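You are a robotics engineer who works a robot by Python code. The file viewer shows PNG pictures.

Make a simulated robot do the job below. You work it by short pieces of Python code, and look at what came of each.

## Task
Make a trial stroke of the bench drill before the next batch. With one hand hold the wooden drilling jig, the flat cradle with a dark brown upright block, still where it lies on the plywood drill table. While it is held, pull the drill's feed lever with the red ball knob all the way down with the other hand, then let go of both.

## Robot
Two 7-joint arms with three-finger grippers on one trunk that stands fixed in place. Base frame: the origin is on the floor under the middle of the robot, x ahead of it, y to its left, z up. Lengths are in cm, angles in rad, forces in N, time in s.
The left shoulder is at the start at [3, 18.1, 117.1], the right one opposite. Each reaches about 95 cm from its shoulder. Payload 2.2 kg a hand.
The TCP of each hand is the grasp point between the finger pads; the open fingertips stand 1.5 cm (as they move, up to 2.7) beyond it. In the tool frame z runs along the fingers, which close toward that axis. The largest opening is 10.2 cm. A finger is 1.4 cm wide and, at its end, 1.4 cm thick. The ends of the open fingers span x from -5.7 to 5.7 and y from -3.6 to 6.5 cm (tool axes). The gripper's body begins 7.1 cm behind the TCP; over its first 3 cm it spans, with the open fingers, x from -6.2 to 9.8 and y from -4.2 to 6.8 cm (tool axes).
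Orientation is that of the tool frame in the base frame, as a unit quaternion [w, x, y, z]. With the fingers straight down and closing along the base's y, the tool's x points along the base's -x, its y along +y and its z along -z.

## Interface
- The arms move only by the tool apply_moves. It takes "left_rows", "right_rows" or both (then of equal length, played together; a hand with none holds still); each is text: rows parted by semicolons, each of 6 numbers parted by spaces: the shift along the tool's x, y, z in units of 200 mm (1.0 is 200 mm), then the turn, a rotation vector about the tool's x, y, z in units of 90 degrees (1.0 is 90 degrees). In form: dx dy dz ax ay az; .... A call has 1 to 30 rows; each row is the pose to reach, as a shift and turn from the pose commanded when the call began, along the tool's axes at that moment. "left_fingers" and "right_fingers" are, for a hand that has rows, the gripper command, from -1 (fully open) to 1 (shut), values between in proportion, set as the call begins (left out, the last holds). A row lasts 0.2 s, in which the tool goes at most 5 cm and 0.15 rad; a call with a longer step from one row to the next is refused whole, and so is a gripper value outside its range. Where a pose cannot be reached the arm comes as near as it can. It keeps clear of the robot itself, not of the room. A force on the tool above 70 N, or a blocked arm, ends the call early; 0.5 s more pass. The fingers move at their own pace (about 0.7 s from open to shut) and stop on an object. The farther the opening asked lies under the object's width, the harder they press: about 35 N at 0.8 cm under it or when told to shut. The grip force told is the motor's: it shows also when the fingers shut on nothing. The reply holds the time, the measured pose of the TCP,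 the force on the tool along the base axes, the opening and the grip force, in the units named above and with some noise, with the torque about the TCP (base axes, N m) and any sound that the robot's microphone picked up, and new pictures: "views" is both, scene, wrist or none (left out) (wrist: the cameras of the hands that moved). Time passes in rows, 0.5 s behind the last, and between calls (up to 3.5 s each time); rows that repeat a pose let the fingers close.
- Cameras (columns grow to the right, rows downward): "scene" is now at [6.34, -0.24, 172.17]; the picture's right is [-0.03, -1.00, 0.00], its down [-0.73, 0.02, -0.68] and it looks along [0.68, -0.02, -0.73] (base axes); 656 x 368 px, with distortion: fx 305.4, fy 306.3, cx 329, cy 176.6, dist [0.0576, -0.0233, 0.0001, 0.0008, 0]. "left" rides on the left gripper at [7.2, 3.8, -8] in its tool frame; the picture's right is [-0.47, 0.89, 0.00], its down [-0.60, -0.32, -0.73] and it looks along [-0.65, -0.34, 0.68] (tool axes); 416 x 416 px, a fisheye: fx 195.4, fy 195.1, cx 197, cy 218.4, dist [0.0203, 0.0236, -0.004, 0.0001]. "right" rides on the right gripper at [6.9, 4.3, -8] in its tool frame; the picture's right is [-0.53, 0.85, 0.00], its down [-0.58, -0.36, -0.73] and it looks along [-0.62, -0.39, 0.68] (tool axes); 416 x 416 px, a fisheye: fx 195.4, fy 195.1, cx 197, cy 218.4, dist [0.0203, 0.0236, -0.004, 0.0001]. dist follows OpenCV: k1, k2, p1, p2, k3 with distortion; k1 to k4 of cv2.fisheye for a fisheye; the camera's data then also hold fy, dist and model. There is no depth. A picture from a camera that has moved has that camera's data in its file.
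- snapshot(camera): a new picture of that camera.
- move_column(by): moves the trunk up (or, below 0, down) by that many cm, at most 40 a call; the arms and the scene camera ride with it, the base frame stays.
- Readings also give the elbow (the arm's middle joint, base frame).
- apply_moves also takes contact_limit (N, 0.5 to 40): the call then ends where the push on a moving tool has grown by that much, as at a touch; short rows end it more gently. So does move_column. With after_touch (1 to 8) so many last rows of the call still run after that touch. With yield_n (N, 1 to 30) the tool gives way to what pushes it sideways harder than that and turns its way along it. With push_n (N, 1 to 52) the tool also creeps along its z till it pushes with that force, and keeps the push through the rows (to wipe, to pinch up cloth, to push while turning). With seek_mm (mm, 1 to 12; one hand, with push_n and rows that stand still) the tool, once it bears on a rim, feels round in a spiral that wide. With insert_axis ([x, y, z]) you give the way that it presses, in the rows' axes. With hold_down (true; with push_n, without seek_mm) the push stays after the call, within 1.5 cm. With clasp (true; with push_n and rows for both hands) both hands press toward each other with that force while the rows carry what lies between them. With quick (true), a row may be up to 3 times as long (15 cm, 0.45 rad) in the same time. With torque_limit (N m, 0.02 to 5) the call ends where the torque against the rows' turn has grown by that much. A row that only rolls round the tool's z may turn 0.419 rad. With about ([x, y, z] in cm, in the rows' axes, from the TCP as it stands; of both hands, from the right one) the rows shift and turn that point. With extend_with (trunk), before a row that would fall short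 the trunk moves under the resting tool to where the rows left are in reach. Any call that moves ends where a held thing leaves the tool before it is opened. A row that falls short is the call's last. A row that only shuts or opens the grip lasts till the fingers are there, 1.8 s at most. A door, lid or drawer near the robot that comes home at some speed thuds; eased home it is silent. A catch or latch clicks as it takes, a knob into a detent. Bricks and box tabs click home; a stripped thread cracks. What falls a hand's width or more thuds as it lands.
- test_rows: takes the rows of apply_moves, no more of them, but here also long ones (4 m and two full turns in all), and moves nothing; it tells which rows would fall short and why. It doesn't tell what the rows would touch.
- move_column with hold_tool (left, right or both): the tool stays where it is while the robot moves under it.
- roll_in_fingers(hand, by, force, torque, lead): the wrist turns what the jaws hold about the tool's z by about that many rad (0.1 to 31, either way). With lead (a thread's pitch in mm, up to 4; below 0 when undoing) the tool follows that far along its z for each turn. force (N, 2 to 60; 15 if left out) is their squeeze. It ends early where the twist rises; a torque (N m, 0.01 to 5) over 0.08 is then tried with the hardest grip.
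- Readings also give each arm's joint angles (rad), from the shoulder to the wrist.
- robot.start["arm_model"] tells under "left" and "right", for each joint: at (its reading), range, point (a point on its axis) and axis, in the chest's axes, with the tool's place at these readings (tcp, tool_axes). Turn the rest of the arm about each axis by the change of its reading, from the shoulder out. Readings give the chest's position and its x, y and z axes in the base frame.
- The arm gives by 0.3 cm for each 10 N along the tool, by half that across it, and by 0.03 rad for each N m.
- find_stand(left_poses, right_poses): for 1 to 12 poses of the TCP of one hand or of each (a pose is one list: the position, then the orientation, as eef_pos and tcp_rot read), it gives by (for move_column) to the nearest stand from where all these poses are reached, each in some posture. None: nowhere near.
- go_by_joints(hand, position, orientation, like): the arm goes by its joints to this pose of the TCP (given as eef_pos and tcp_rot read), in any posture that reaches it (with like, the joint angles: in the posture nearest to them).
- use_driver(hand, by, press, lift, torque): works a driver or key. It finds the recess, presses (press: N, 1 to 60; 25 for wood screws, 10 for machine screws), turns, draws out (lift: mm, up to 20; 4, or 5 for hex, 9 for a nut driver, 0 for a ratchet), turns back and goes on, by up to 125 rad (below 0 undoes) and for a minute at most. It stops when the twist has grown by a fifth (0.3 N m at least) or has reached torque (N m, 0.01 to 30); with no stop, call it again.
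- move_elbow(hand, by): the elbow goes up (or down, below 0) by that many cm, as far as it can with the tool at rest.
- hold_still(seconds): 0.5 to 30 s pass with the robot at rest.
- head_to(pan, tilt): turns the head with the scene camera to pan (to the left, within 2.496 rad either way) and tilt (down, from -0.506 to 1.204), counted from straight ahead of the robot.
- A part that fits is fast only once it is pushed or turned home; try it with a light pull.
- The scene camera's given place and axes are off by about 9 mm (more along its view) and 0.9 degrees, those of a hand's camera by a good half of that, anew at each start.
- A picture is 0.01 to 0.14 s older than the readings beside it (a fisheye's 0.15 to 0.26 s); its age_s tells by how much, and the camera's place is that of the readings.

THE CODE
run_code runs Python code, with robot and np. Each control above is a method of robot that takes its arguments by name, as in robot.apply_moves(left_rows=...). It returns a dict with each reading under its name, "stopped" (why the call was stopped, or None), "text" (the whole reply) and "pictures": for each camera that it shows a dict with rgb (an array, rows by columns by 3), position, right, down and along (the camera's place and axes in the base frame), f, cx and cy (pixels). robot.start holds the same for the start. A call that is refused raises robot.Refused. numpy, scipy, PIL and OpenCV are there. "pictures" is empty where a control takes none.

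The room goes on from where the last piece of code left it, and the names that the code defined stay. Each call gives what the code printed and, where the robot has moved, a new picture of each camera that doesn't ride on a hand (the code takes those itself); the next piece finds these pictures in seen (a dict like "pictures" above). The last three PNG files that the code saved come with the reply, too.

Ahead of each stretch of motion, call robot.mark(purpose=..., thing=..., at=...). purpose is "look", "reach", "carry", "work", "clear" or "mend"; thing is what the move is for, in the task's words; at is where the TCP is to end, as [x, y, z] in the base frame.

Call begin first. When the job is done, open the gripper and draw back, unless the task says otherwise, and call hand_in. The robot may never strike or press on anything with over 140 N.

Request:
begin()

```text
The code runs in /workdir/runs/start0.
t: 0.0
left_eef_pos: [53.32, 20.32, 126.95]
left_tcp_rot: [-0.001, 0.0, 1.0, 0.001]
left_wrist_force: [0.1, 0.0, -0.9]
left_moment: [0.02, -0.01, -0.01]
left_grip_width: 10.03
left_finger_force: 0.1
left_joint angles: [-0.183, 0.34, 0.005, 1.4, -0.346, 1.468, 0.232]
left_elbow: [18.67, 26.86, 149.93]
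right_eef_pos: [47.62, -13.53, 127.9]
right_tcp_rot: [-0.001, 0.001, 1.0, 0.0]
right_wrist_force: [-0.5, 0.2, 0.4]
right_moment: [0.0, 0.03, -0.02]
right_grip_width: 9.93
right_finger_force: 0.1
right_joint angles: [-0.346, 0.065, 0.365, 1.363, -0.33, 1.477, 0.398]
right_elbow: [14.8, -25.8, 150.62]
trunk travel left (down, up): [-25.5, 28.5]
chest position: [0.43, -0.02, 116.94]
chest axes: [[1.0, -0.0002, -0.0028], [0.0002, 1.0, -0.0002], [0.0028, 0.0002, 1.0]]
head pan, tilt: [-0.03, 0.819]
at 0 s; pictures: scene
```

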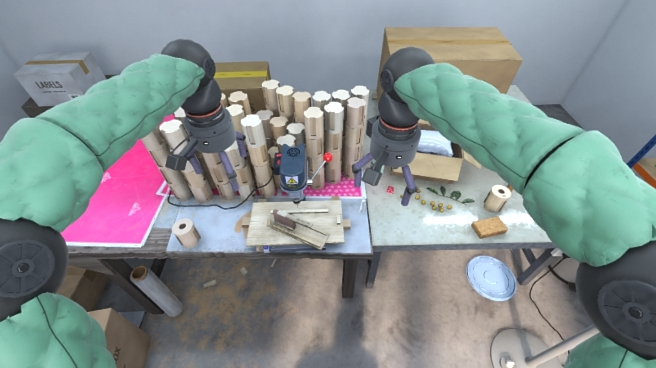

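```python
from PIL import Image
import cv2
print(robot.start.keys())
print(robot.start['arm_model'])
P={}
for c in ['scene','left','right']:
    r=robot.snapshot(camera=c)
    p=r['pictures'][c]; P[c]=p
    print(c,{k:v for k,v in p.items() if k!='rgb'})
def crop(p,box,s,name):
    im=Image.fromarray(p['rgb']).crop(box); im=im.resize((int(im.width*s),int(im.height*s)),Image.BICUBIC); im.save(name)
crop(P['scene'],(220,120,400,270),6,'a.png')
crop(P['left'],(0,0,416,416),2.4,'b.png')
crop(P['right'],(0,0,416,416),2.4,'c.png')
```

```text
dict_keys(['stopped', 'text', 't', 'left_eef_pos', 'left_tcp_rot', 'left_wrist_force', 'left_moment', 'left_grip_width', 'left_finger_force', 'left_joint angles', 'left_elbow', 'right_eef_pos', 'right_tcp_rot', 'right_wrist_force', 'right_moment', 'right_grip_width', 'right_finger_force', 'right_joint angles', 'right_elbow', 'trunk travel left (down, up)', 'chest position', 'chest axes', 'head pan, tilt', 'pictures', 'arm_model'])
{'left': {'at': [-0.18326, 0.33982, 0.00576, 1.39993, -0.34627, 1.46712, 0.23143], 'range': [[-2.25147, 2.25147], [-1.46608, 2.05949], [-0.45379, 1.65806], [0.03491, 2.56563], [-2.86234, 2.86234], [-2.00713, 2.00713], [-3.00197, 3.00197]], 'point': [[2.71, 12.37, -15.59], [2.67, 18.11, 0.14], [8.76, 23.09, 17.13], [18.46, 26.98, 33.12], [29.81, 25.63, 35.58], [52.58, 20.27, 33.25], [52.61, 20.27, 26.25]], 'axis': [[-0.0026, 0.3428, 0.9394], [0.1833, 0.9237, -0.3365], [0.1833, 0.9237, -0.3365], [0.1833, 0.9237, -0.3365], [-0.9686, 0.2282, 0.0991], [0.2295, 0.9733, 0.0012], [-0.0046, -0.0002, 1.0]], 'slides': [False, False, False, False, False, False, False], 'tcp': [52.68, 20.27, 10.4], 'tool_axes': [[-1.0, 0.0002, -0.0046], [0.0002, 1.0, 0.0002], [0.0046, 0.0002, -1.0]]}, 'right': {'at': [-0.34575, 0.06423, 0.3639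, 1.36258, -0.33022, 1.47742, 0.39759], 'range': [[-2.25147, 2.25147], [-1.46608, 2.05949], [-0.45379, 1.65806], [0.03491, 2.56563], [-2.86234, 2.86234], [-2.00713, 2.00713], [-3.00197, 3.00197]], 'point': [[2.71, -12.4, -15.59], [2.67, -18.14, 0.14], [3.75, -24.17, 17.83], [14.27, -25.9, 33.68], [25.2, -22.64, 36.28], [46.78, -13.58, 34.19], [46.82, -13.58, 27.19]], 'axis': [[0.0026, 0.343, -0.9393], [-0.3398, 0.8837, 0.3218], [-0.3398, 0.8837, 0.3218], [-0.3398, 0.8837, 0.3218], [0.9184, 0.3855, -0.089], [-0.3871, 0.922, -0.0013], [0.0045, 0.0005, -1.0]], 'slides': [False, False, False, False, False, False, False], 'tcp': [46.89, -13.57, 11.34], 'tool_axes': [[-1.0, 0.0001, -0.0045], [0.0001, 1.0, 0.0005], [0.0045, 0.0005, -1.0]]}}
scene {'position': array([  6.34,  -0.24, 172.17]), 'right': array([-3.000e-02, -9.996e-01,  2.000e-04]), 'down': array([-0.7322,  0.0218, -0.6807]), 'along': array([ 0.6804, -0.0206, -0.7325]), 'f': 305.4, 'cx': 329.0, 'cy': 176.6, 'fy': 306.3, 'dist': array([ 0.0576, -0.0233,  0.0001,  0.0008,  0.    ]), 'model': 'radial', 'age_s': 0.031}
left {'position': array([ 46.22,  24.01, 134.95]), 'right': array([ 0.4637,  0.886 , -0.0024]), 'down': array([ 0.6053, -0.3149,  0.7311]), 'along': array([ 0.6469, -0.3406, -0.6823]), 'f': 195.4, 'cx': 197.0, 'cy': 218.4, 'fy': 195.1, 'dist': array([ 0.0203,  0.0236, -0.004 ,  0.0001]), 'model': 'fisheye', 'age_s': 0.219}
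right {'position': array([ 40.7 ,  -9.19, 136.05]), 'right': array([5.345e-01, 8.452e-01, 5.000e-04]), 'down': array([ 0.5772, -0.3655,  0.7302]), 'along': array([ 0.6174, -0.3901, -0.6832]), 'f': 195.4, 'cx': 197.0, 'cy': 218.4, 'fy': 195.1, 'dist': array([ 0.0203,  0.0236, -0.004 ,  0.0001]), 'model': 'fisheye', 'age_s': 0.211}
at 0 s; pictures: a.png, b.png, c.png
```

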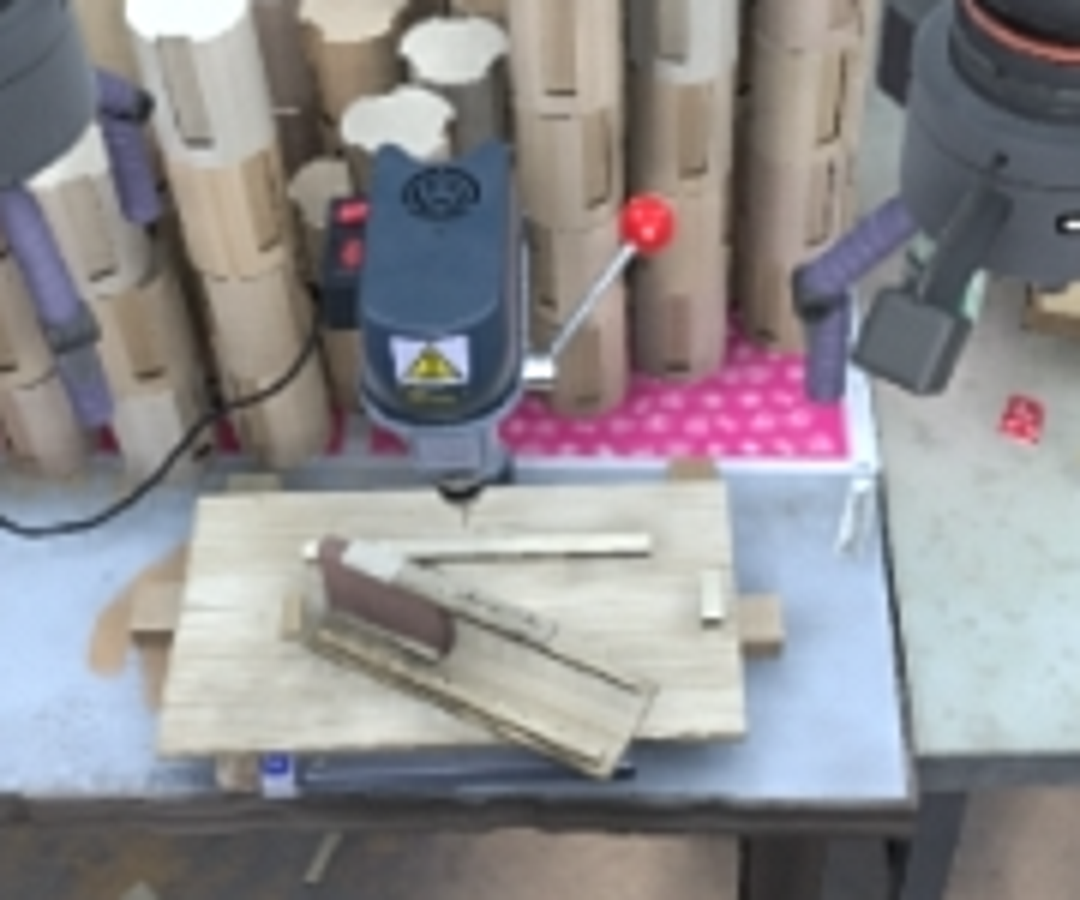

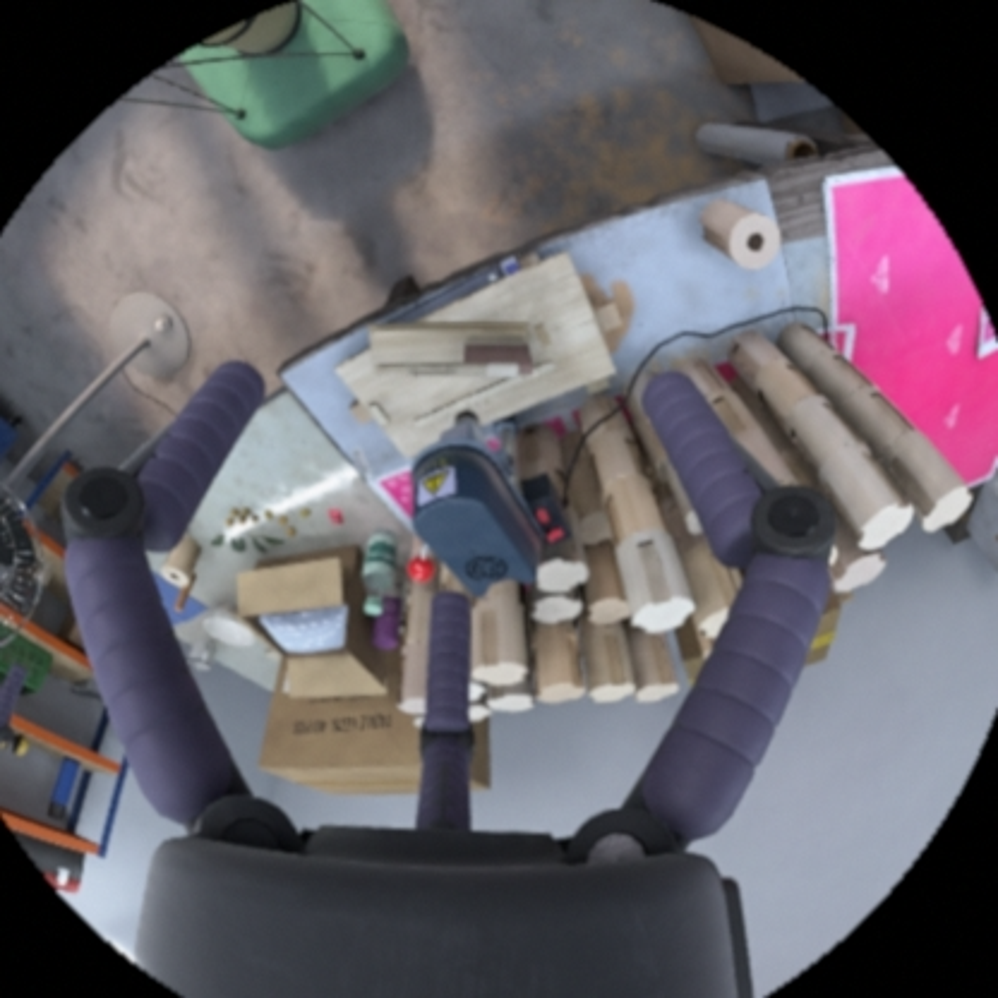

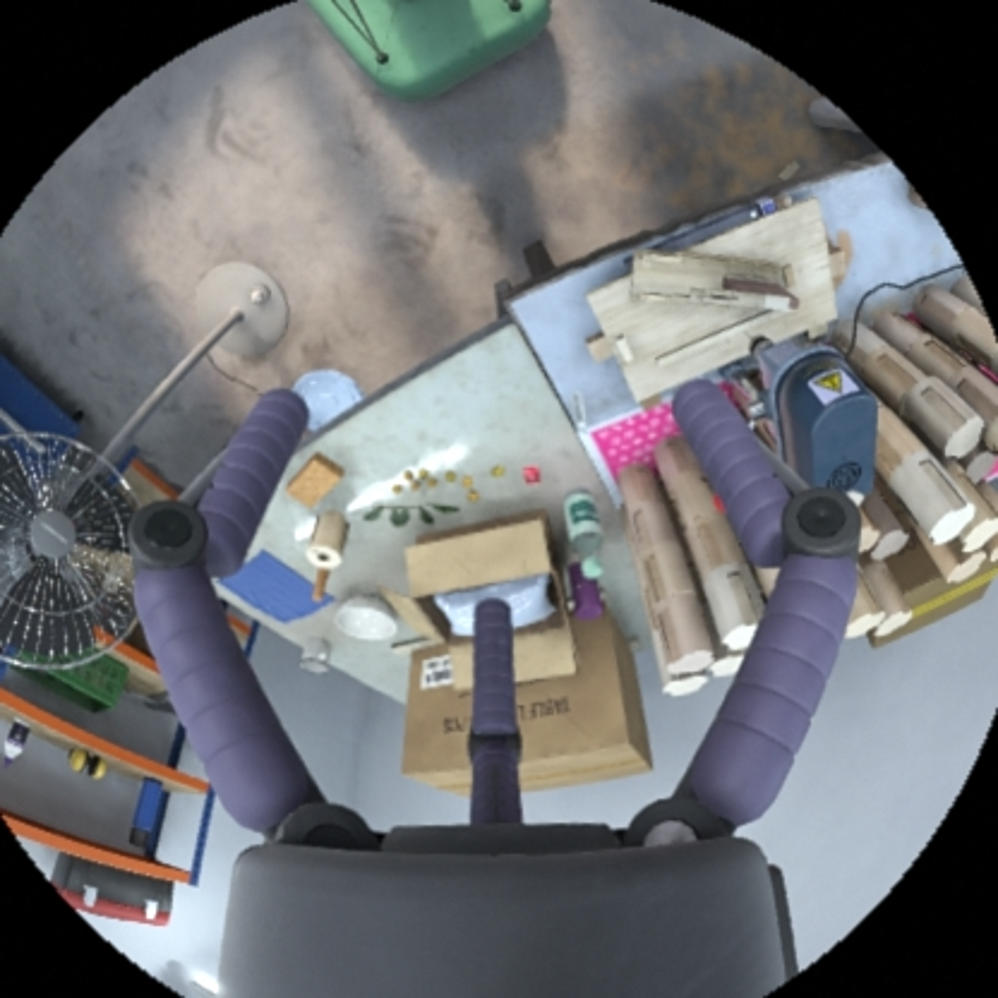

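```python
def avg(c,n=8):
    ps=[robot.snapshot(camera=c)['pictures'][c] for i in range(n)]
    p=dict(ps[-1]); p['rgb']=np.mean([q['rgb'].astype(float) for q in ps],0).round().astype(np.uint8)
    for k in ['position','right','down','along']: p[k]=np.mean([q[k] for q in ps],0)
    return p
from PIL import ImageDraw
def crop(p,box,s,name,grid=10,pts=None):
    im=Image.fromarray(p['rgb']).crop(box); im=im.resize((int(im.width*s),int(im.height*s)),Image.LANCZOS)
    d=ImageDraw.Draw(im)
    if grid:
        for u in range(-(-box[0]//grid)*grid,box[2],grid):
            x=(u+.5-box[0])*s; d.line([x,0,x,8],fill=(255,255,0)); d.text((x+2,8),str(u),fill=(255,255,0))
        for v in range(-(-box[1]//grid)*grid,box[3],grid):
            y=(v+.5-box[1])*s; d.line([0,y,8,y],fill=(255,255,0)); d.text((10,y-5),str(v),fill=(255,255,0))
    if pts is not None:
        for (u,v) in pts:
            x=(u+.5-box[0])*s;y=(v+.5-box[1])*s; d.ellipse([x-2,y-2,x+2,y+2],fill=(0,255,0))
    im.save(name)
for c in P: P[c]=avg(c)
P0=dict(P)
crop(P['scene'],(235,135,365,260),8,'a.png')
crop(P['left'],(135,95,270,260),7,'b.png')
crop(P['right'],(235,70,380,225),7,'c.png')
```

```text
at 0 s; pictures: a.png, b.png, c.png
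```

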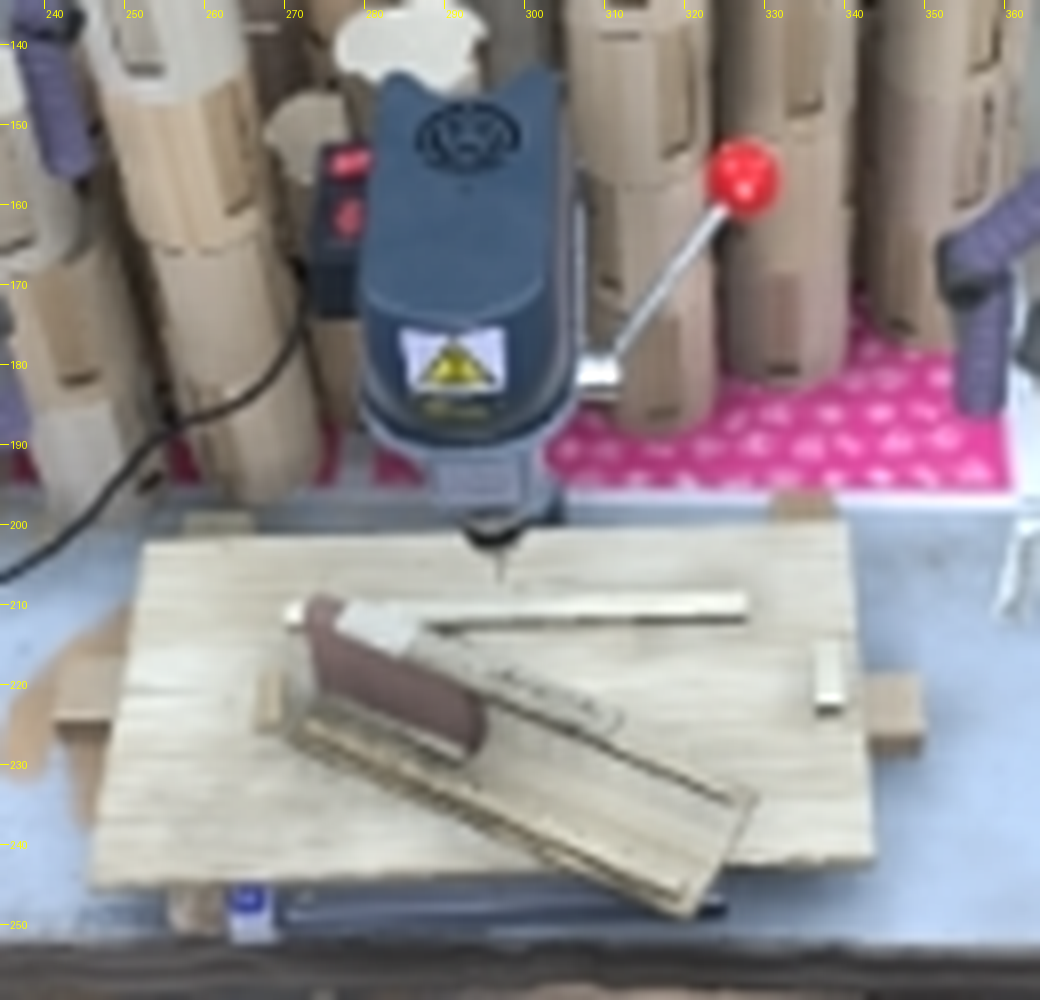

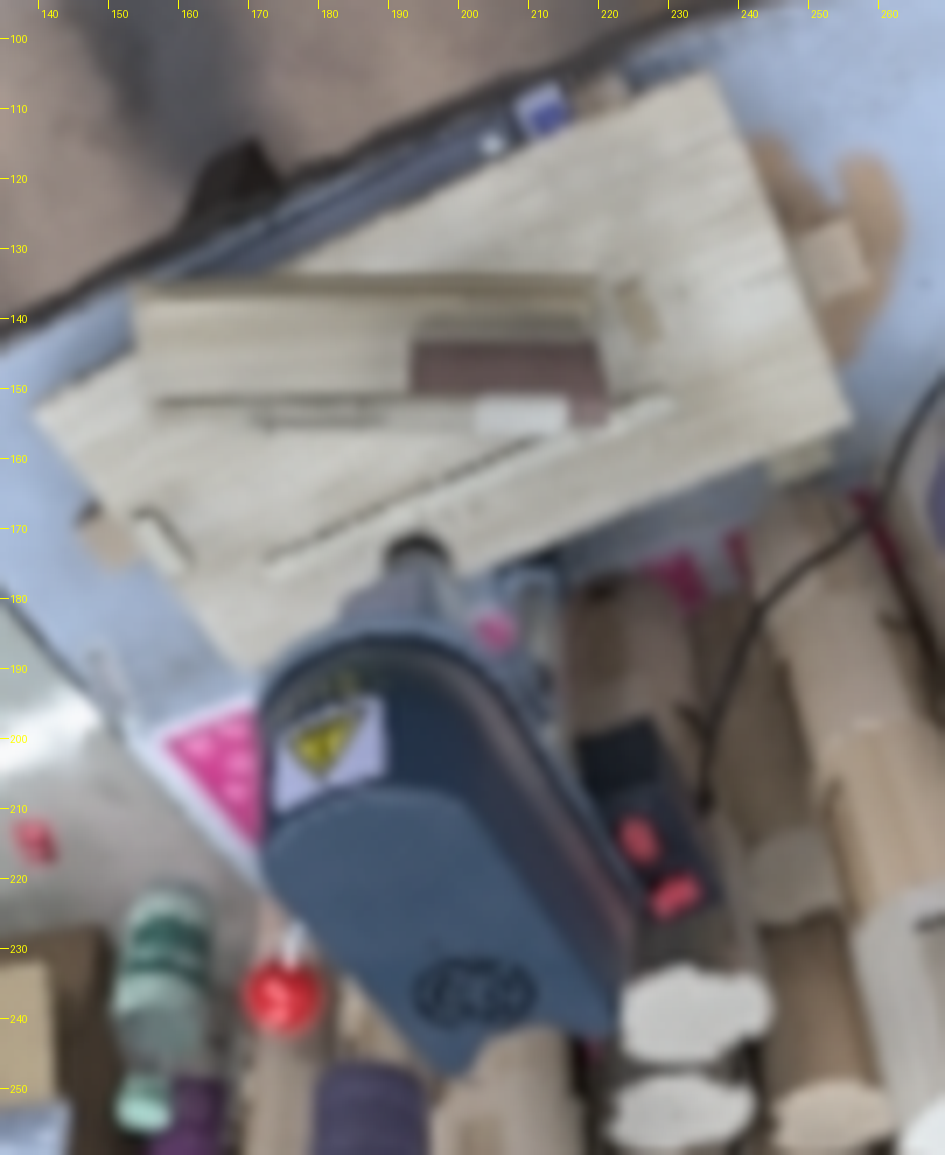

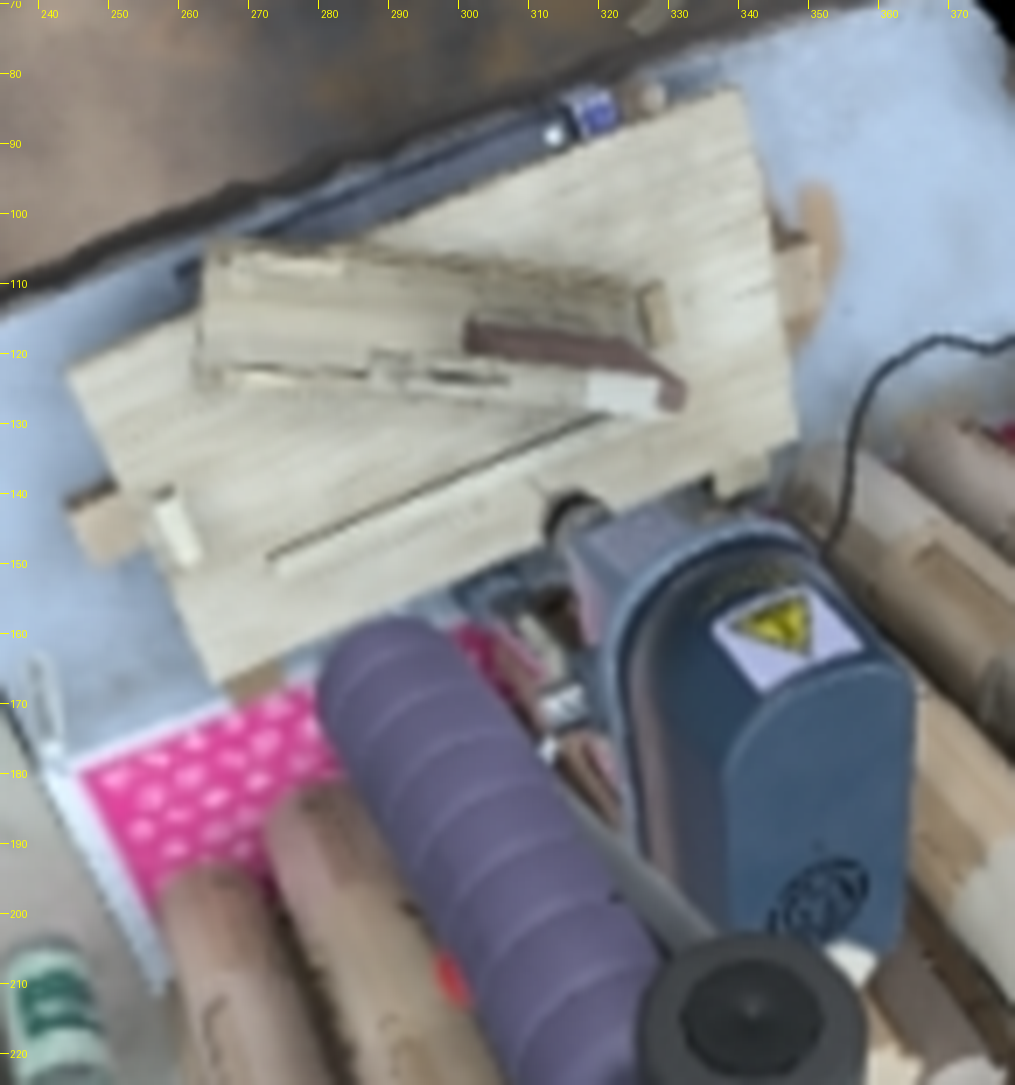

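```python
from scipy.spatial.transform import Rotation as Rot
from scipy.optimize import least_squares
np.set_printoptions(precision=2,suppress=True)
def camR(p):
    M=np.array([p['right'],p['down'],p['along']]).T
    U,_,V=np.linalg.svd(M); return U@V
def proj(p,X):
    X=np.atleast_2d(X); c=(X-p['position'])@camR(p); d=p['dist']
    if p['model']=='fisheye':
        r=np.hypot(c[:,0],c[:,1]); t=np.arctan2(r,c[:,2]); td=t*(1+d[0]*t**2+d[1]*t**4+d[2]*t**6+d[3]*t**8)
        x=c[:,0]/r*td; y=c[:,1]/r*td
    else:
        a=c[:,0]/c[:,2];b=c[:,1]/c[:,2];r2=a*a+b*b;k=1+d[0]*r2+d[1]*r2**2+d[4]*r2**3
        x=a*k+2*d[2]*a*b+d[3]*(r2+2*a*a); y=b*k+d[2]*(r2+2*b*b)+2*d[3]*a*b
    return np.c_[p['f']*x+p['cx'],p['fy']*y+p['cy']]
def ray(p,uv):
    K=np.array([[p['f'],0,p['cx']],[0,p['fy'],p['cy']],[0,0,1]]); d=p['dist']
    if p['model']=='fisheye':
        x=(uv[0]-p['cx'])/p['f'];y=(uv[1]-p['cy'])/p['fy'];td=np.hypot(x,y);t=td
        for i in range(50): t=td/(1+d[0]*t**2+d[1]*t**4+d[2]*t**6+d[3]*t**8)
        v=np.array([x/td*np.sin(t),y/td*np.sin(t),np.cos(t)])
    else:
        q=cv2.undistortPoints(np.array([[uv]],float),K,np.array(d))[0,0]; v=np.r_[q,1]; v/=np.linalg.norm(v)
    return camR(p)@v
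def tri(obs):
    A=np.zeros((3,3));b=np.zeros(3)
    for p,uv in obs:
        v=ray(p,uv);M=np.eye(3)-np.outer(v,v);A+=M;b+=M@p['position']
    X=np.linalg.solve(A,b)
    return X,[ (proj(p,X)[0]-uv).round(1) for p,uv in obs]
def onz(p,uv,z):
    v=ray(p,uv); return p['position']+v*(z-p['position'][2])/v[2]
S=lambda x,y:np.array([235+x/8-.5,135+y/8-.5])
L=lambda x,y:np.array([135+x/7-.5,95+y/7-.5])
R_=lambda x,y:np.array([235+x/7-.5,70+y/7-.5])
F={'tabFL':dict(scene=S(90,886),left=L(711,70),right=R_(741,88)),
'tabFR':dict(scene=S(874,858),left=L(32,410),right=R_(68,373)),
'tabBL':dict(scene=S(145,543),left=L(853,421),right=R_(799,438)),
'tabBR':dict(scene=S(843,520),right=R_(220,686)),
'fenceR':dict(scene=S(747,603),left=L(268,573),right=R_(272,568)),
'knob':dict(scene=S(743,178),left=L(283,996)),
'hub':dict(scene=S(597,373),right=R_(562,703)),
'logo':dict(scene=S(467,137),left=L(475,992),right=R_(818,901)),
'labTL':dict(scene=S(401,330),left=L(386,772),right=R_(865,647)),
'labTR':dict(scene=S(505,329),left=L(276,812),right=R_(762,691)),
'labBL':dict(scene=S(408,394),left=L(381,697),right=R_(813,586)),
'labBR':dict(scene=S(506,393),right=R_(713,622)),
'white':dict(scene=S(378,627),left=L(521,415),right=R_(622,394)),
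'blue':dict(scene=S(248,899),left=L(546,117),right=R_(594,116)),
'stopR':dict(scene=S(828,672),left=L(160,546),right=R_(178,530)),
'jigFR':dict(scene=S(692,915),left=L(134,286),right=R_(209,245)),
'jigBR':dict(scene=S(757,792),right=R_(196,384)),
'jigFL':dict(scene=S(284,735),left=L(596,280)),
'brownTopL':dict(scene=S(320,604),left=L(595,413),right=R_(675,397)),
'die':dict(scene=np.array([220+1021/6-.5,120+418/6-.5]),left=L(35,841),right=np.array([532/2.4-.5,474/2.4-.5])),
'pinkc':dict(scene=S(1012,490),left=L(160,741),right=R_(78,772)),
'bit':dict(scene=S(500,580),right=R_(528,478)),
}
for k,o in F.items():
    print(k,*tri([(P[c],uv) for c,uv in o.items()]))
def adj(p,x):
    q=dict(p); M=Rot.from_rotvec(x[3:]).as_matrix()@camR(p)
    q['position']=p['position']+x[:3]; q['right'],q['down'],q['along']=M.T; return q
cams=['scene','left','right'];keys=list(F)
def res(x):
    r=[];Q={}
    for i,c in enumerate(cams):
        s=1 if c=='scene' else .55
        Q[c]=adj(P[c],x[6*i:6*i+6]); r+=list(x[6*i:6*i+3]/(.55*s))+list(x[6*i+3:6*i+6]/(.0095*s))
    for j,k in enumerate(keys):
        for c,uv in F[k].items(): r+=list((proj(Q[c],x[18+3*j:21+3*j])[0]-uv)/.5)
    return np.array(r)
x0=np.r_[np.zeros(18),np.concatenate([tri([(P[c],uv) for c,uv in F[k].items()])[0] for k in keys])]
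s=least_squares(res,x0,loss='soft_l1');print(s.cost,s.x[:18].reshape(3,6)*[1,1,1,57,57,57])
Q={c:adj(P[c],s.x[6*i:6*i+6]) for i,c in enumerate(cams)}
for k,o in F.items():
    print(k,*tri([(Q[c],uv) for c,uv in o.items()]))
```

```text
tabFL [64.46 27.62 76.1 ] [array([ 0.1, -2.5]), array([1.1, 1.3]), array([-2.2, -3.8])]
tabFR [64.27 -7.4  76.51] [array([ 0.3, -2. ]), array([1. , 0.8]), array([-1.6, -3.1])]
tabBL [83.34 27.61 76.54] [array([ 0.5, -2.3]), array([0.8, 1.3]), array([-1.3, -3.7])]
tabBR [91.05 -7.28 67.07] [array([-0.7, -1.6]), array([-1.3, -1.2])]
fenceR [77.93 -2.28 77.14] [array([ 0.8, -1.6]), array([0.7, 0.9]), array([-0.6, -3. ])]
knob [ 81.97  -1.97 100.99] [array([-0. , -0.7]), array([-0.3, -0.8])]
hub [76.97  4.38 95.42] [array([ 0.1, -2.7]), array([-1.2, -3.2])]
logo [ 78.29   8.61 107.61] [array([ 1.1, -2.3]), array([0.3, 0.8]), array([-0.1, -4.3])]
labTL [ 68.82  10.63 106.97] [array([ 1.1, -3. ]), array([0.7, 0.6]), array([-0.8, -5.2])]
labTR [ 68.79   6.92 106.92] [array([ 0.7, -3. ]), array([0.4, 0.8]), array([-1.1, -5.3])]
labBL [ 68.37  10.64 104.11] [array([ 1.1, -3.3]), array([0.8, 0.4]), array([-1.1, -5.3])]
labBR [ 69.38   7.41 102.9 ] [array([ 0. , -3.2]), array([-1.7, -4.2])]
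white [72.36 14.44 83.82] [array([ 0.6, -2.3]), array([1. , 1.2]), array([-1.4, -3.9])]
blue [63.7  20.42 75.32] [array([ 0.8, -1.8]), array([1.4, 1.3]), array([-1.4, -3.4])]
stopR [73.46 -5.9  77.7 ] [array([ 0.6, -1.8]), array([0.7, 0.7]), array([-0.9, -2.9])]
jigFR [61.56  0.75 76.68] [array([ 0.4, -2. ]), array([1.2, 1.1]), array([-1.7, -3.4])]
jigBR [71.21 -1.94 70.46] [array([-0.8, -0.8]), array([-1.2, -0.4])]
jigFL [69.96 19.27 77.97] [array([ 0.3, -0.4]), array([ 0.1, -0.6])]
brownTopL [73.87 17.19 83.46] [array([ 0.6, -2. ]), array([1. , 1.2]), array([-1.2, -3.6])]
die [ 89.53 -28.42  74.66] [array([ 0.4, -1. ]), array([0.2, 0.8]), array([-0.3, -2. ])]
pinkc [ 86.84 -16.17  74.16] [array([ 0.5, -1.2]), array([0.4, 1. ]), array([-0.5, -2.5])]
bit [76.76  9.83 81.19] [array([-0.6, -2. ]), array([-1.6, -1.9])]
10.788561182469241 [[ 0.82 -0.11  0.71  0.2   0.04 -0.35]
 [ 0.16 -0.03 -0.01 -0.   -0.48 -0.06]
 [-0.7   0.06 -0.13 -0.09  0.08  0.38]]
tabFL [64.28 27.36 77.16] [array([-0.2, -0.3]), array([-0.1, -0.1]), array([-0.3, -0.1])]
tabFR [64.32 -7.33 77.01] [array([-0.1, -0.2]), array([ 0. , -0.1]), array([-0.2, -0.1])]
tabBL [82.94 27.37 77.61] [array([-0.1, -0.2]), array([-0. ,  0.1]), array([-0.1, -0.3])]
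tabBR [83.12 -7.09 77.51] [array([-0.1, -0.2]), array([-0.2, -0.2])]
fenceR [77.96 -2.25 77.6 ] [array([0.2, 0.2]), array([ 0., -0.]), array([0.3, 0.1])]
knob [ 82.93  -2.31 101.11] [array([-0., -0.]), array([-0., -0.])]
hub [75.35  4.04 97.4 ] [array([ 0., -0.]), array([-0., -0.])]
logo [ 78.37   8.63 107.9 ] [array([-0. ,  0.3]), array([0.1, 0.1]), array([0. , 0.3])]
labTL [ 68.82  10.64 107.33] [array([ 0.1, -0.1]), array([ 0. , -0.2]), array([ 0.1, -0. ])]
labTR [ 68.84   6.95 107.22] [array([-0.3, -0.1]), array([-0.1,  0.1]), array([-0.3, -0.2])]
labBL [ 68.35  10.64 104.51] [array([ 0.1, -0.5]), array([-0. , -0.4]), array([-0.1, -0.3])]
labBR [ 68.21   7.03 104.41] [array([-0. , -0.2]), array([-0.1, -0.3])]
white [72.22 14.38 84.54] [array([-0., -0.]), array([0. , 0.1]), array([-0.1, -0.1])]
blue [63.58 20.27 76.29] [array([0.5, 0.3]), array([0.2, 0. ]), array([0.5, 0.1])]
stopR [73.52 -5.86 78.13] [array([ 0.1, -0. ]), array([-0. , -0.2]), array([0.1, 0.1])]
jigFR [61.58  0.78 77.3 ] [array([ 0., -0.]), array([0.1, 0.2]), array([-0.1, -0.2])]
jigBR [67.06 -2.31 78.15] [array([0.1, 0.1]), array([0.2, 0.1])]
jigFL [70.41 19.15 78.99] [array([-0. ,  0.1]), array([-0. ,  0.1])]
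brownTopL [73.68 17.1  84.25] [array([-0. ,  0.3]), array([-0. ,  0.2]), array([0.1, 0.1])]
die [ 89.9  -28.54  74.65] [array([-0.1,  0.2]), array([-0. , -0.1]), array([0. , 0.3])]
pinkc [ 87.07 -16.19  74.34] [array([-0.1,  0.2]), array([0. , 0.1]), array([-0. ,  0.1])]
bit [74.01  8.96 85.19] [array([0.1, 0.2]), array([0.2, 0.2])]
at 0 s; pictures: none, as the robot has not moved
```

```python
crop(P['scene'],(255,75,385,205),8,'a.png')
crop(P['left'],(150,200,310,315),7,'b.png')
crop(P['right'],(245,170,395,300),7,'c.png')
for xy in [(660,438),(785,390),(905,345),(265,503)]:
    print(onz(Q['scene'],S(*xy),74.4))
for z in [94,95,96,97,98]: print(onz(Q['scene'],S(597,373),z),onz(Q['right'],R_(562,703),z))
```

```text
[91.37  2.01 74.4 ]
[94.5  -4.76 74.4 ]
[ 97.53 -11.47  74.4 ]
[87.78 22.44 74.4 ]
[78.42  4.24 94.  ] [78.47  5.2  94.  ]
[77.52  4.18 95.  ] [77.55  4.86 95.  ]
[76.61  4.12 96.  ] [76.63  4.52 96.  ]
[75.71  4.06 97.  ] [75.72  4.18 97.  ]
[74.81  4.   98.  ] [74.8   3.83 98.  ]
at 0 s; pictures: a.png, b.png, c.png
```

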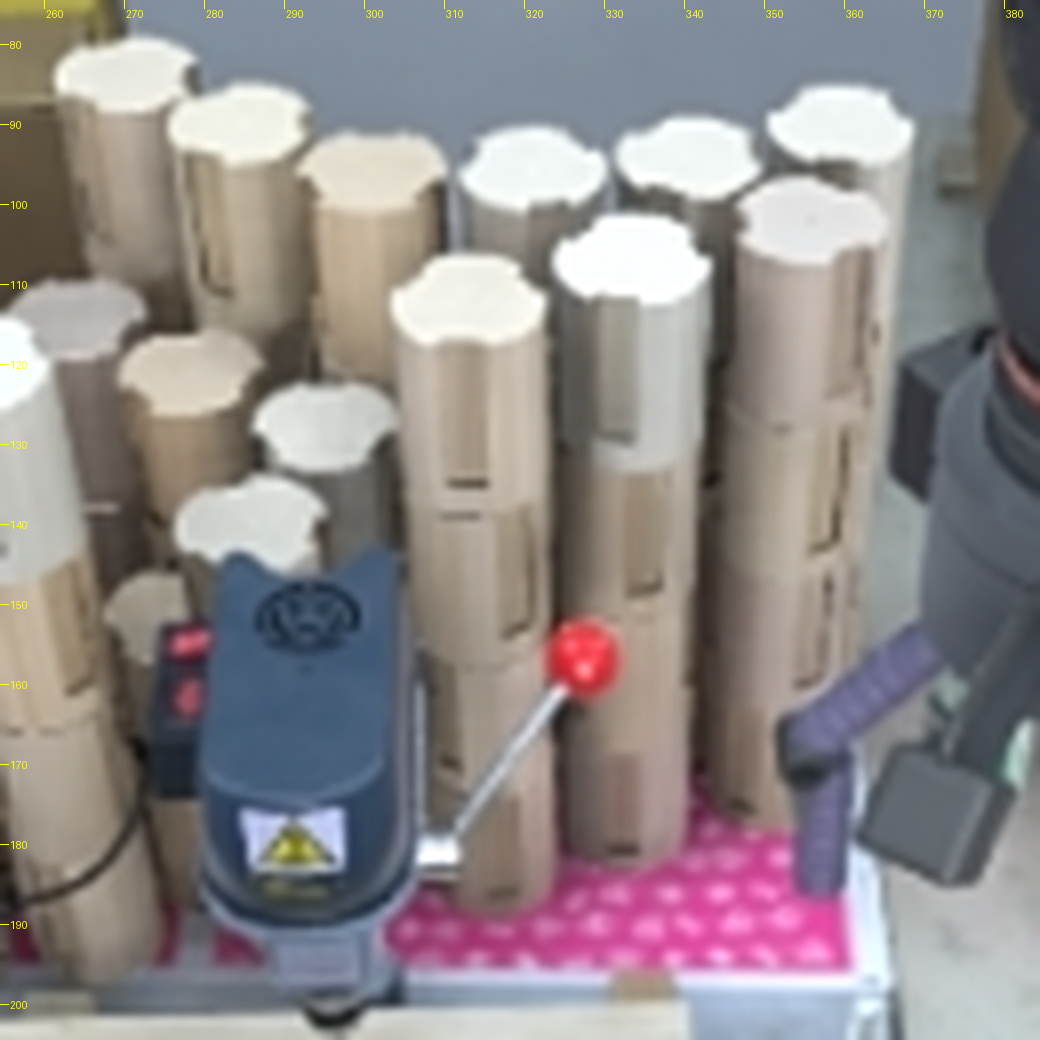

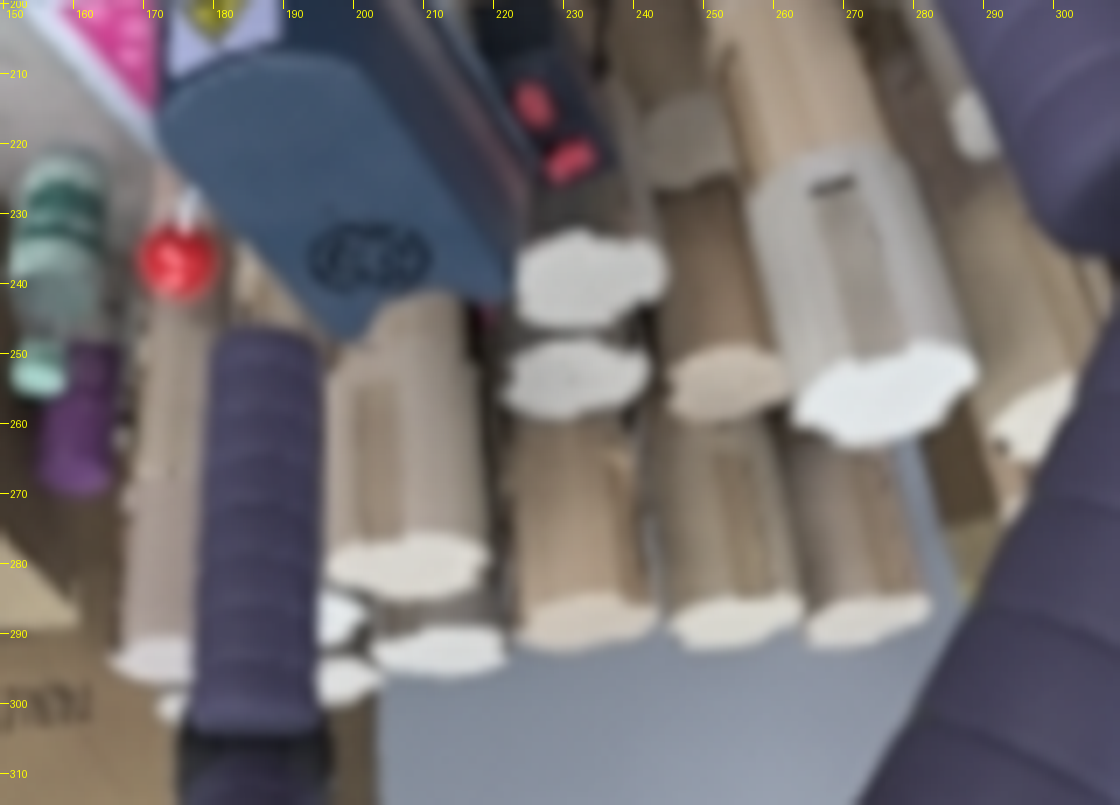

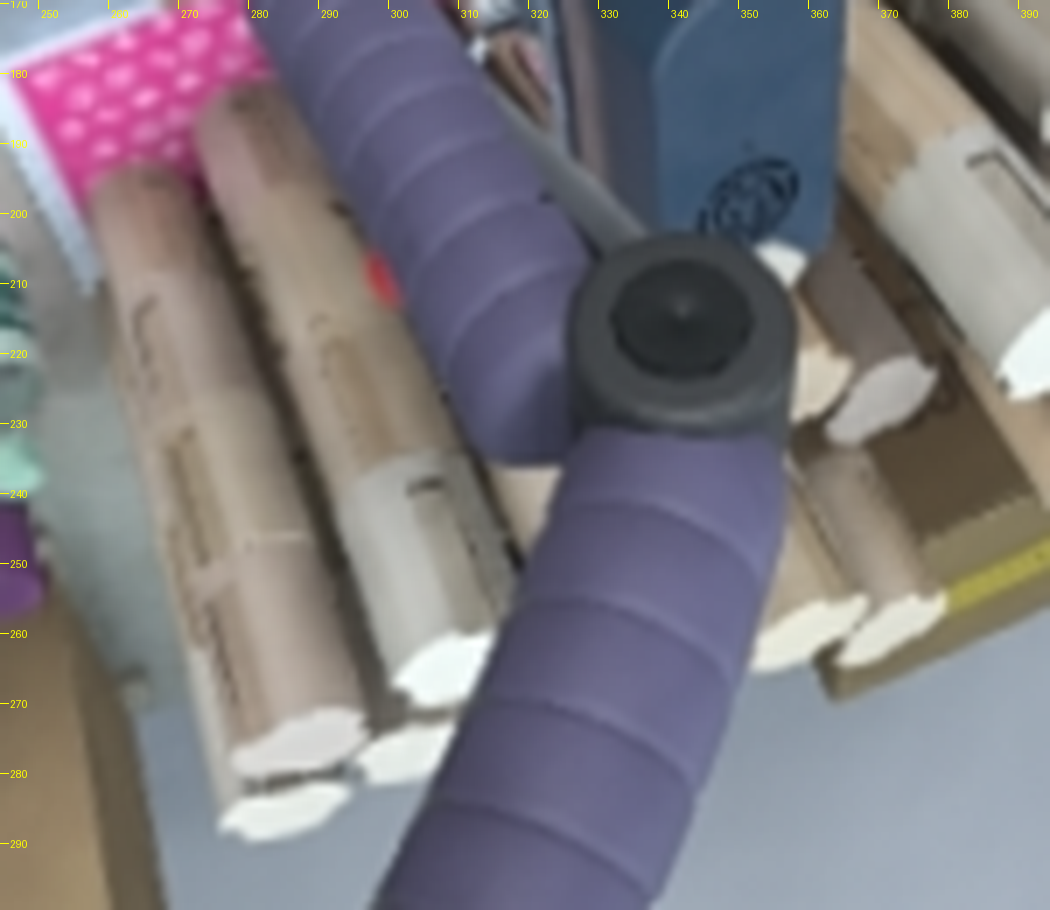

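```python
def unit(v): v=np.array(v,float); return v/np.linalg.norm(v)
def q2R(q): return Rot.from_quat([q[1],q[2],q[3],q[0]]).as_matrix()
def R2q(M): q=Rot.from_matrix(M).as_quat(); return [float(q[3]),float(q[0]),float(q[1]),float(q[2])]
def frame(z,e):
    # e: base direction of the gap between fingers on the camera's side (tool angle 30 deg)
    z=unit(z); e=np.array(e,float); e=unit(e-z*(e@z)); f=np.cross(z,e)
    return np.c_[e,f,z]@Rot.from_euler('z',-30,degrees=True).as_matrix()
d=unit([.433,.902,0]); n=np.array([d[1],-d[0],0]); ez=np.array([0,0,1.])
def leftR(a,b):
    a,b=np.radians([a,b]); return frame((-np.cos(a)*ez-np.sin(a)*d)*np.cos(b)+np.sin(b)*n,-n)
GL=np.array([72.6,14.6,83.8])
ball=np.array([82.9,-2.3,101.1]); hub=np.array([75.8,3,96.9])
RR=frame([.54,.6,-.59],hub-ball)
def arc(t,p0=ball,R0=RR):
    M=Rot.from_rotvec([0,-np.radians(t),0]).as_matrix(); return hub+M@(p0-hub),M@R0
pose=lambda p,M:[float(v) for v in p]+R2q(M)
for a,b in [(20,0),(20,5),(20,10),(25,10),(25,15),(20,15),(25,20)]:
    M=leftR(a,b); w=GL-22.9*M[:,2]
    print(a,b,w,np.linalg.norm(w-[3,18.1,117.1]),np.linalg.norm(w-[3,18.1,107.1]),robot.find_stand(left_poses=[pose(GL,M)])['text'])
for t in range(0,181,30):
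    p,M=arc(t); w=p-22.9*M[:,2]
    print(t,p,w,np.linalg.norm(w-[3,-18.1,107.1]).round(1),robot.find_stand(right_poses=[pose(p,M)])['text'])
```

```text
20 0 [ 75.99  21.66 105.32] 74.019876428154 73.09802546416104 by: None
20 5 [ 74.18  22.5  105.24] 72.29302351842959 71.3373867399683 by: None
20 10 [ 72.35  23.27 104.99] 70.59203813536033 69.57784590665766 by: None
25 10 [ 73.14  24.91 104.24] 71.63382807364924 70.52792466000622 by: None
25 15 [ 71.3   25.59 103.85] 69.97845537354047 68.78902070374775 by: -10.0
20 15 [ 70.53  23.99 104.59] 68.93225387800699 67.83339906496798 by: -10.0
25 20 [ 69.47  26.19 103.3 ] 68.37166601286575 67.0726527888199 by: -10.0
0 [ 82.9  -2.3 101.1] [ 70.53 -16.04 114.61] 68.0 by: 0.0
30 [ 79.85  -2.3  104.09] [ 62.38 -16.04 109.61] 59.5 by: 0.0
60 [ 75.71  -2.3  105.15] [ 57.83 -16.04 101.19] 55.2 by: 0.0
90 [ 71.6  -2.3 104. ] [ 58.09 -16.04  91.63] 57.3 by: -10.0
120 [ 68.61  -2.3  100.95] [ 63.09 -16.04  83.48] 64.6 by: -20.0
150 [67.55 -2.3  96.81] [ 71.51 -16.04  78.93] 74.1 by: None
180 [68.7 -2.3 92.7] [ 81.07 -16.04  79.19] 82.9 by: None
at 0 s; pictures: scene
```

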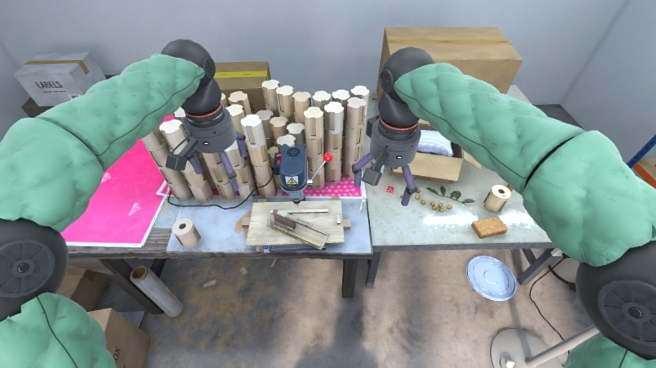

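```python
AM=robot.start['arm_model']
def fk(h,q,cz=116.94):
    m=AM[h];M=np.eye(3);t=np.zeros(3);pts=[]
    for i in range(7):
        a=unit(m['axis'][i]);p=np.array(m['point'][i]);pts.append(M@p+t)
        Ri=Rot.from_rotvec(a*(q[i]-m['at'][i])).as_matrix(); t=t+M@(p-Ri@p); M=M@Ri
    C=np.array(robot.start['chest axes']).T;c=np.array([.43,-.02,cz])
    return C@(M@np.array(m['tcp'])+t)+c, C@M@np.array(m['tool_axes']).T, np.array(pts)@C.T+c
def ik(h,p,M,q0,cz):
    rg=np.array(AM[h]['range'])
    def f(q):
        a,b,_=fk(h,q,cz); return np.r_[a-p,30*Rot.from_matrix(b.T@M).as_rotvec(),.1*(q-q0)]
    s=least_squares(f,np.clip(q0,rg[:,0]+.021,rg[:,1]-.021),bounds=(rg[:,0]+.02,rg[:,1]-.02)); return s.x,np.linalg.norm(s.fun[:6])
def slerp(A,B,s): return A@Rot.from_rotvec(s*Rot.from_matrix(A.T@B).as_rotvec()).as_matrix()
st=robot.start
for dz in [-14]:
    cz=116.94+dz
    for h,(pt,Mt) in dict(left=(GL,leftR(22,15)),right=(ball,RR)).items():
        q=np.array(st[h+'_joint angles']);p0=np.array(st[h+'_eef_pos'])+[0,0,dz];M0=q2R(st[h+'_tcp_rot'])
        for s in np.linspace(0,1,9):
            p=p0+(pt-p0)*s;q,e=ik(h,p,slerp(M0,Mt,s),q,cz); print(h,p,q,round(e,2),fk(h,q,cz)[2][3])
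        if h=='right':
            for t in range(0,151,10):
                p,M=arc(t); q,e=ik(h,p,M,q,cz); print(t,p,q,round(e,2),fk(h,q,cz)[2][3])
```

```text
left [ 53.32  20.32 112.95] [-0.18  0.35  0.01  1.4  -0.35  1.47  0.23] 0.0 [ 19.24  26.93 135.89]
left [ 55.73  19.61 109.31] [-0.14  0.4   0.03  1.38 -0.3   1.38  0.22] 0.0 [ 21.46  26.88 134.66]
left [ 58.14  18.89 105.66] [-0.1   0.46  0.05  1.35 -0.25  1.3   0.2 ] 0.0 [ 23.82  26.83 133.12]
left [ 60.55  18.18 102.02] [-0.06  0.54  0.06  1.31 -0.19  1.23  0.17] 0.0 [ 26.27  26.79 131.25]
left [62.96 17.46 98.38] [-0.03  0.62  0.07  1.26 -0.13  1.17  0.14] 0.0 [ 28.75  26.73 128.99]
left [65.37 16.75 94.73] [ 0.    0.71  0.08  1.2  -0.07  1.12  0.1 ] 0.0 [ 31.21  26.62 126.33]
left [67.78 16.03 91.09] [ 0.03  0.81  0.07  1.11 -0.01  1.09  0.06] 0.0 [ 33.58  26.44 123.2 ]
left [70.19 15.31 87.44] [0.06 0.93 0.06 1.01 0.06 1.08 0.01] 0.0 [ 35.82  26.14 119.53]
left [72.6 14.6 83.8] [ 0.08  1.07  0.04  0.88  0.13  1.09 -0.03] 0.0 [ 37.85  25.62 115.18]
right [ 47.62 -13.53 113.9 ] [-0.34  0.07  0.36  1.36 -0.33  1.48  0.4 ] 0.0 [ 15.12 -25.79 136.49]
right [ 52.03 -12.13 112.3 ] [-0.31  0.13  0.37  1.31 -0.29  1.34  0.34] 0.0 [ 17.24 -25.3  135.71]
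right [ 56.44 -10.72 110.7 ] [-0.27  0.19  0.38  1.25 -0.24  1.2   0.27] 0.0 [ 19.49 -24.84 134.68]
right [ 60.85  -9.32 109.1 ] [-0.24  0.27  0.39  1.2  -0.17  1.07  0.19] 0.0 [ 21.9  -24.39 133.36]
right [ 65.26  -7.91 107.5 ] [-0.2   0.35  0.39  1.13 -0.09  0.96  0.09] 0.0 [ 24.49 -23.92 131.66]
right [ 69.67  -6.51 105.9 ] [-0.17  0.45  0.39  1.05  0.03  0.85 -0.04] 0.0 [ 27.25 -23.39 129.5 ]
right [ 74.08  -5.11 104.3 ] [-0.14  0.56  0.38  0.94  0.17  0.77 -0.18] 0.0 [ 30.16 -22.73 126.73]
right [ 78.49  -3.7  102.7 ] [-0.11  0.7   0.36  0.81  0.33  0.73 -0.35] 0.0 [ 33.19 -21.86 123.15]
right [ 82.9  -2.3 101.1] [-0.09  0.89  0.3   0.64  0.49  0.73 -0.5 ] 0.0 [ 36.3  -20.62 118.38]
0 [ 82.9  -2.3 101.1] [-0.09  0.89  0.3   0.64  0.49  0.73 -0.5 ] 0.0 [ 36.3  -20.62 118.38]
10 [ 82.06  -2.3  102.27] [-0.09  0.7   0.52  0.7   0.71  0.55 -0.81] 0.0 [ 33.91 -21.57 120.16]
20 [ 81.04  -2.3  103.28] [-0.08  0.52  0.83  0.6   1.01  0.46 -1.19] 0.0 [ 31.41 -21.71 119.47]
30 [ 79.85  -2.3  104.09] [-0.07  0.38  1.17  0.38  1.28  0.46 -1.54] 0.0 [ 28.81 -21.22 116.84]
40 [ 78.54  -2.3  104.68] [-0.06  0.32  1.44  0.14  1.52  0.5  -1.85] 0.0 [ 26.54 -20.48 113.48]
50 [ 77.15  -2.3  105.04] [-0.04  0.29  1.58  0.05  1.79  0.59 -2.21] 0.0 [ 25.18 -20.28 111.67]
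60 [ 75.71  -2.3  105.15] [-0.03  0.29  1.64  0.05  2.    0.73 -2.51] 0.0 [ 24.68 -20.35 110.63]
70 [ 74.28  -2.3  105.01] [-0.01  0.33  1.64  0.08  2.13  0.9  -2.74] 0.0 [ 24.94 -20.46 109.7 ]
80 [ 72.9   -2.3  104.62] [ 0.01  0.41  1.63  0.05  2.18  1.07 -2.9 ] 0.0 [ 25.59 -20.33 108.01]
90 [ 71.6  -2.3 104. ] [ 0.04  0.52  1.54  0.05  2.16  1.25 -2.98] 1.35 [ 27.07 -20.58 106.54]
100 [ 70.43  -2.3  103.16] [ 0.08  0.67  1.39  0.05  2.1   1.41 -2.98] 4.34 [ 29.36 -21.05 104.84]
110 [ 69.42  -2.3  102.14] [ 0.1   0.89  1.14  0.05  2.06  1.57 -2.98] 7.22 [ 32.63 -21.04 102.03]
120 [ 68.61  -2.3  100.95] [ 0.09  2.04 -0.3   0.05  2.11  1.66 -2.98] 7.34 [ 37.46 -15.78  87.55]
130 [68.02 -2.3  99.64] [ 0.11  2.04 -0.31  0.05  2.09  1.76 -2.98] 7.25 [ 37.48 -16.38  87.54]
140 [67.66 -2.3  98.25] [ 0.12  2.04 -0.32  0.05  2.08  1.86 -2.98] 9.04 [ 37.5  -16.86  87.58]
150 [67.55 -2.3  96.81] [ 0.13  2.04 -0.33  0.05  2.08  1.95 -2.98] 11.97 [ 37.53 -17.23  87.65]
at 0 s; pictures: none, as the robot has not moved
```

```python
robot.mark(purpose="reach",thing="wooden drilling jig",at=[53.3,20.3,115.0])
r=robot.move_column(by=-12); print(r['text'])
P1={c:avg(c) for c in cams}
crop(P1['scene'],(225,100,365,240),7,'a.png')
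crop(P1['left'],(125,100,295,300),5.5,'b.png')
crop(P1['right'],(240,80,410,280),5.5,'c.png')
```

```text
t: 2.2
left_eef_pos: [53.49, 20.29, 115.11]
left_tcp_rot: [-0.001, 0.0, 1.0, 0.001]
left_wrist_force: [-0.3, -0.4, -0.3]
left_moment: [0.01, 0.02, 0.06]
left_grip_width: 10.03
left_finger_force: 0.0
left_joint angles: [-0.183, 0.351, -0.017, 1.41, -0.346, 1.468, 0.23]
left_elbow: [18.76, 26.91, 138.06]
right_eef_pos: [47.6, -13.55, 116.01]
right_tcp_rot: [-0.001, 0.001, 1.0, 0.0]
right_wrist_force: [0.0, -0.1, -0.8]
right_moment: [-0.05, -0.02, -0.01]
right_grip_width: 9.93
right_finger_force: 0.0
right_joint angles: [-0.346, 0.063, 0.37, 1.356, -0.33, 1.48, 0.396]
right_elbow: [14.48, -25.67, 138.64]
trunk travel left (down, up): [-13.5, 40.5]
chest position: [0.19, 0.09, 105.03]
chest axes: [[1.0, 0.0, -0.0028], [0.0, 1.0, -0.0001], [0.0028, 0.0001, 1.0]]
head pan, tilt: [-0.03, 0.819]
at 2 s; pictures: scene, a.png, b.png, c.png
```

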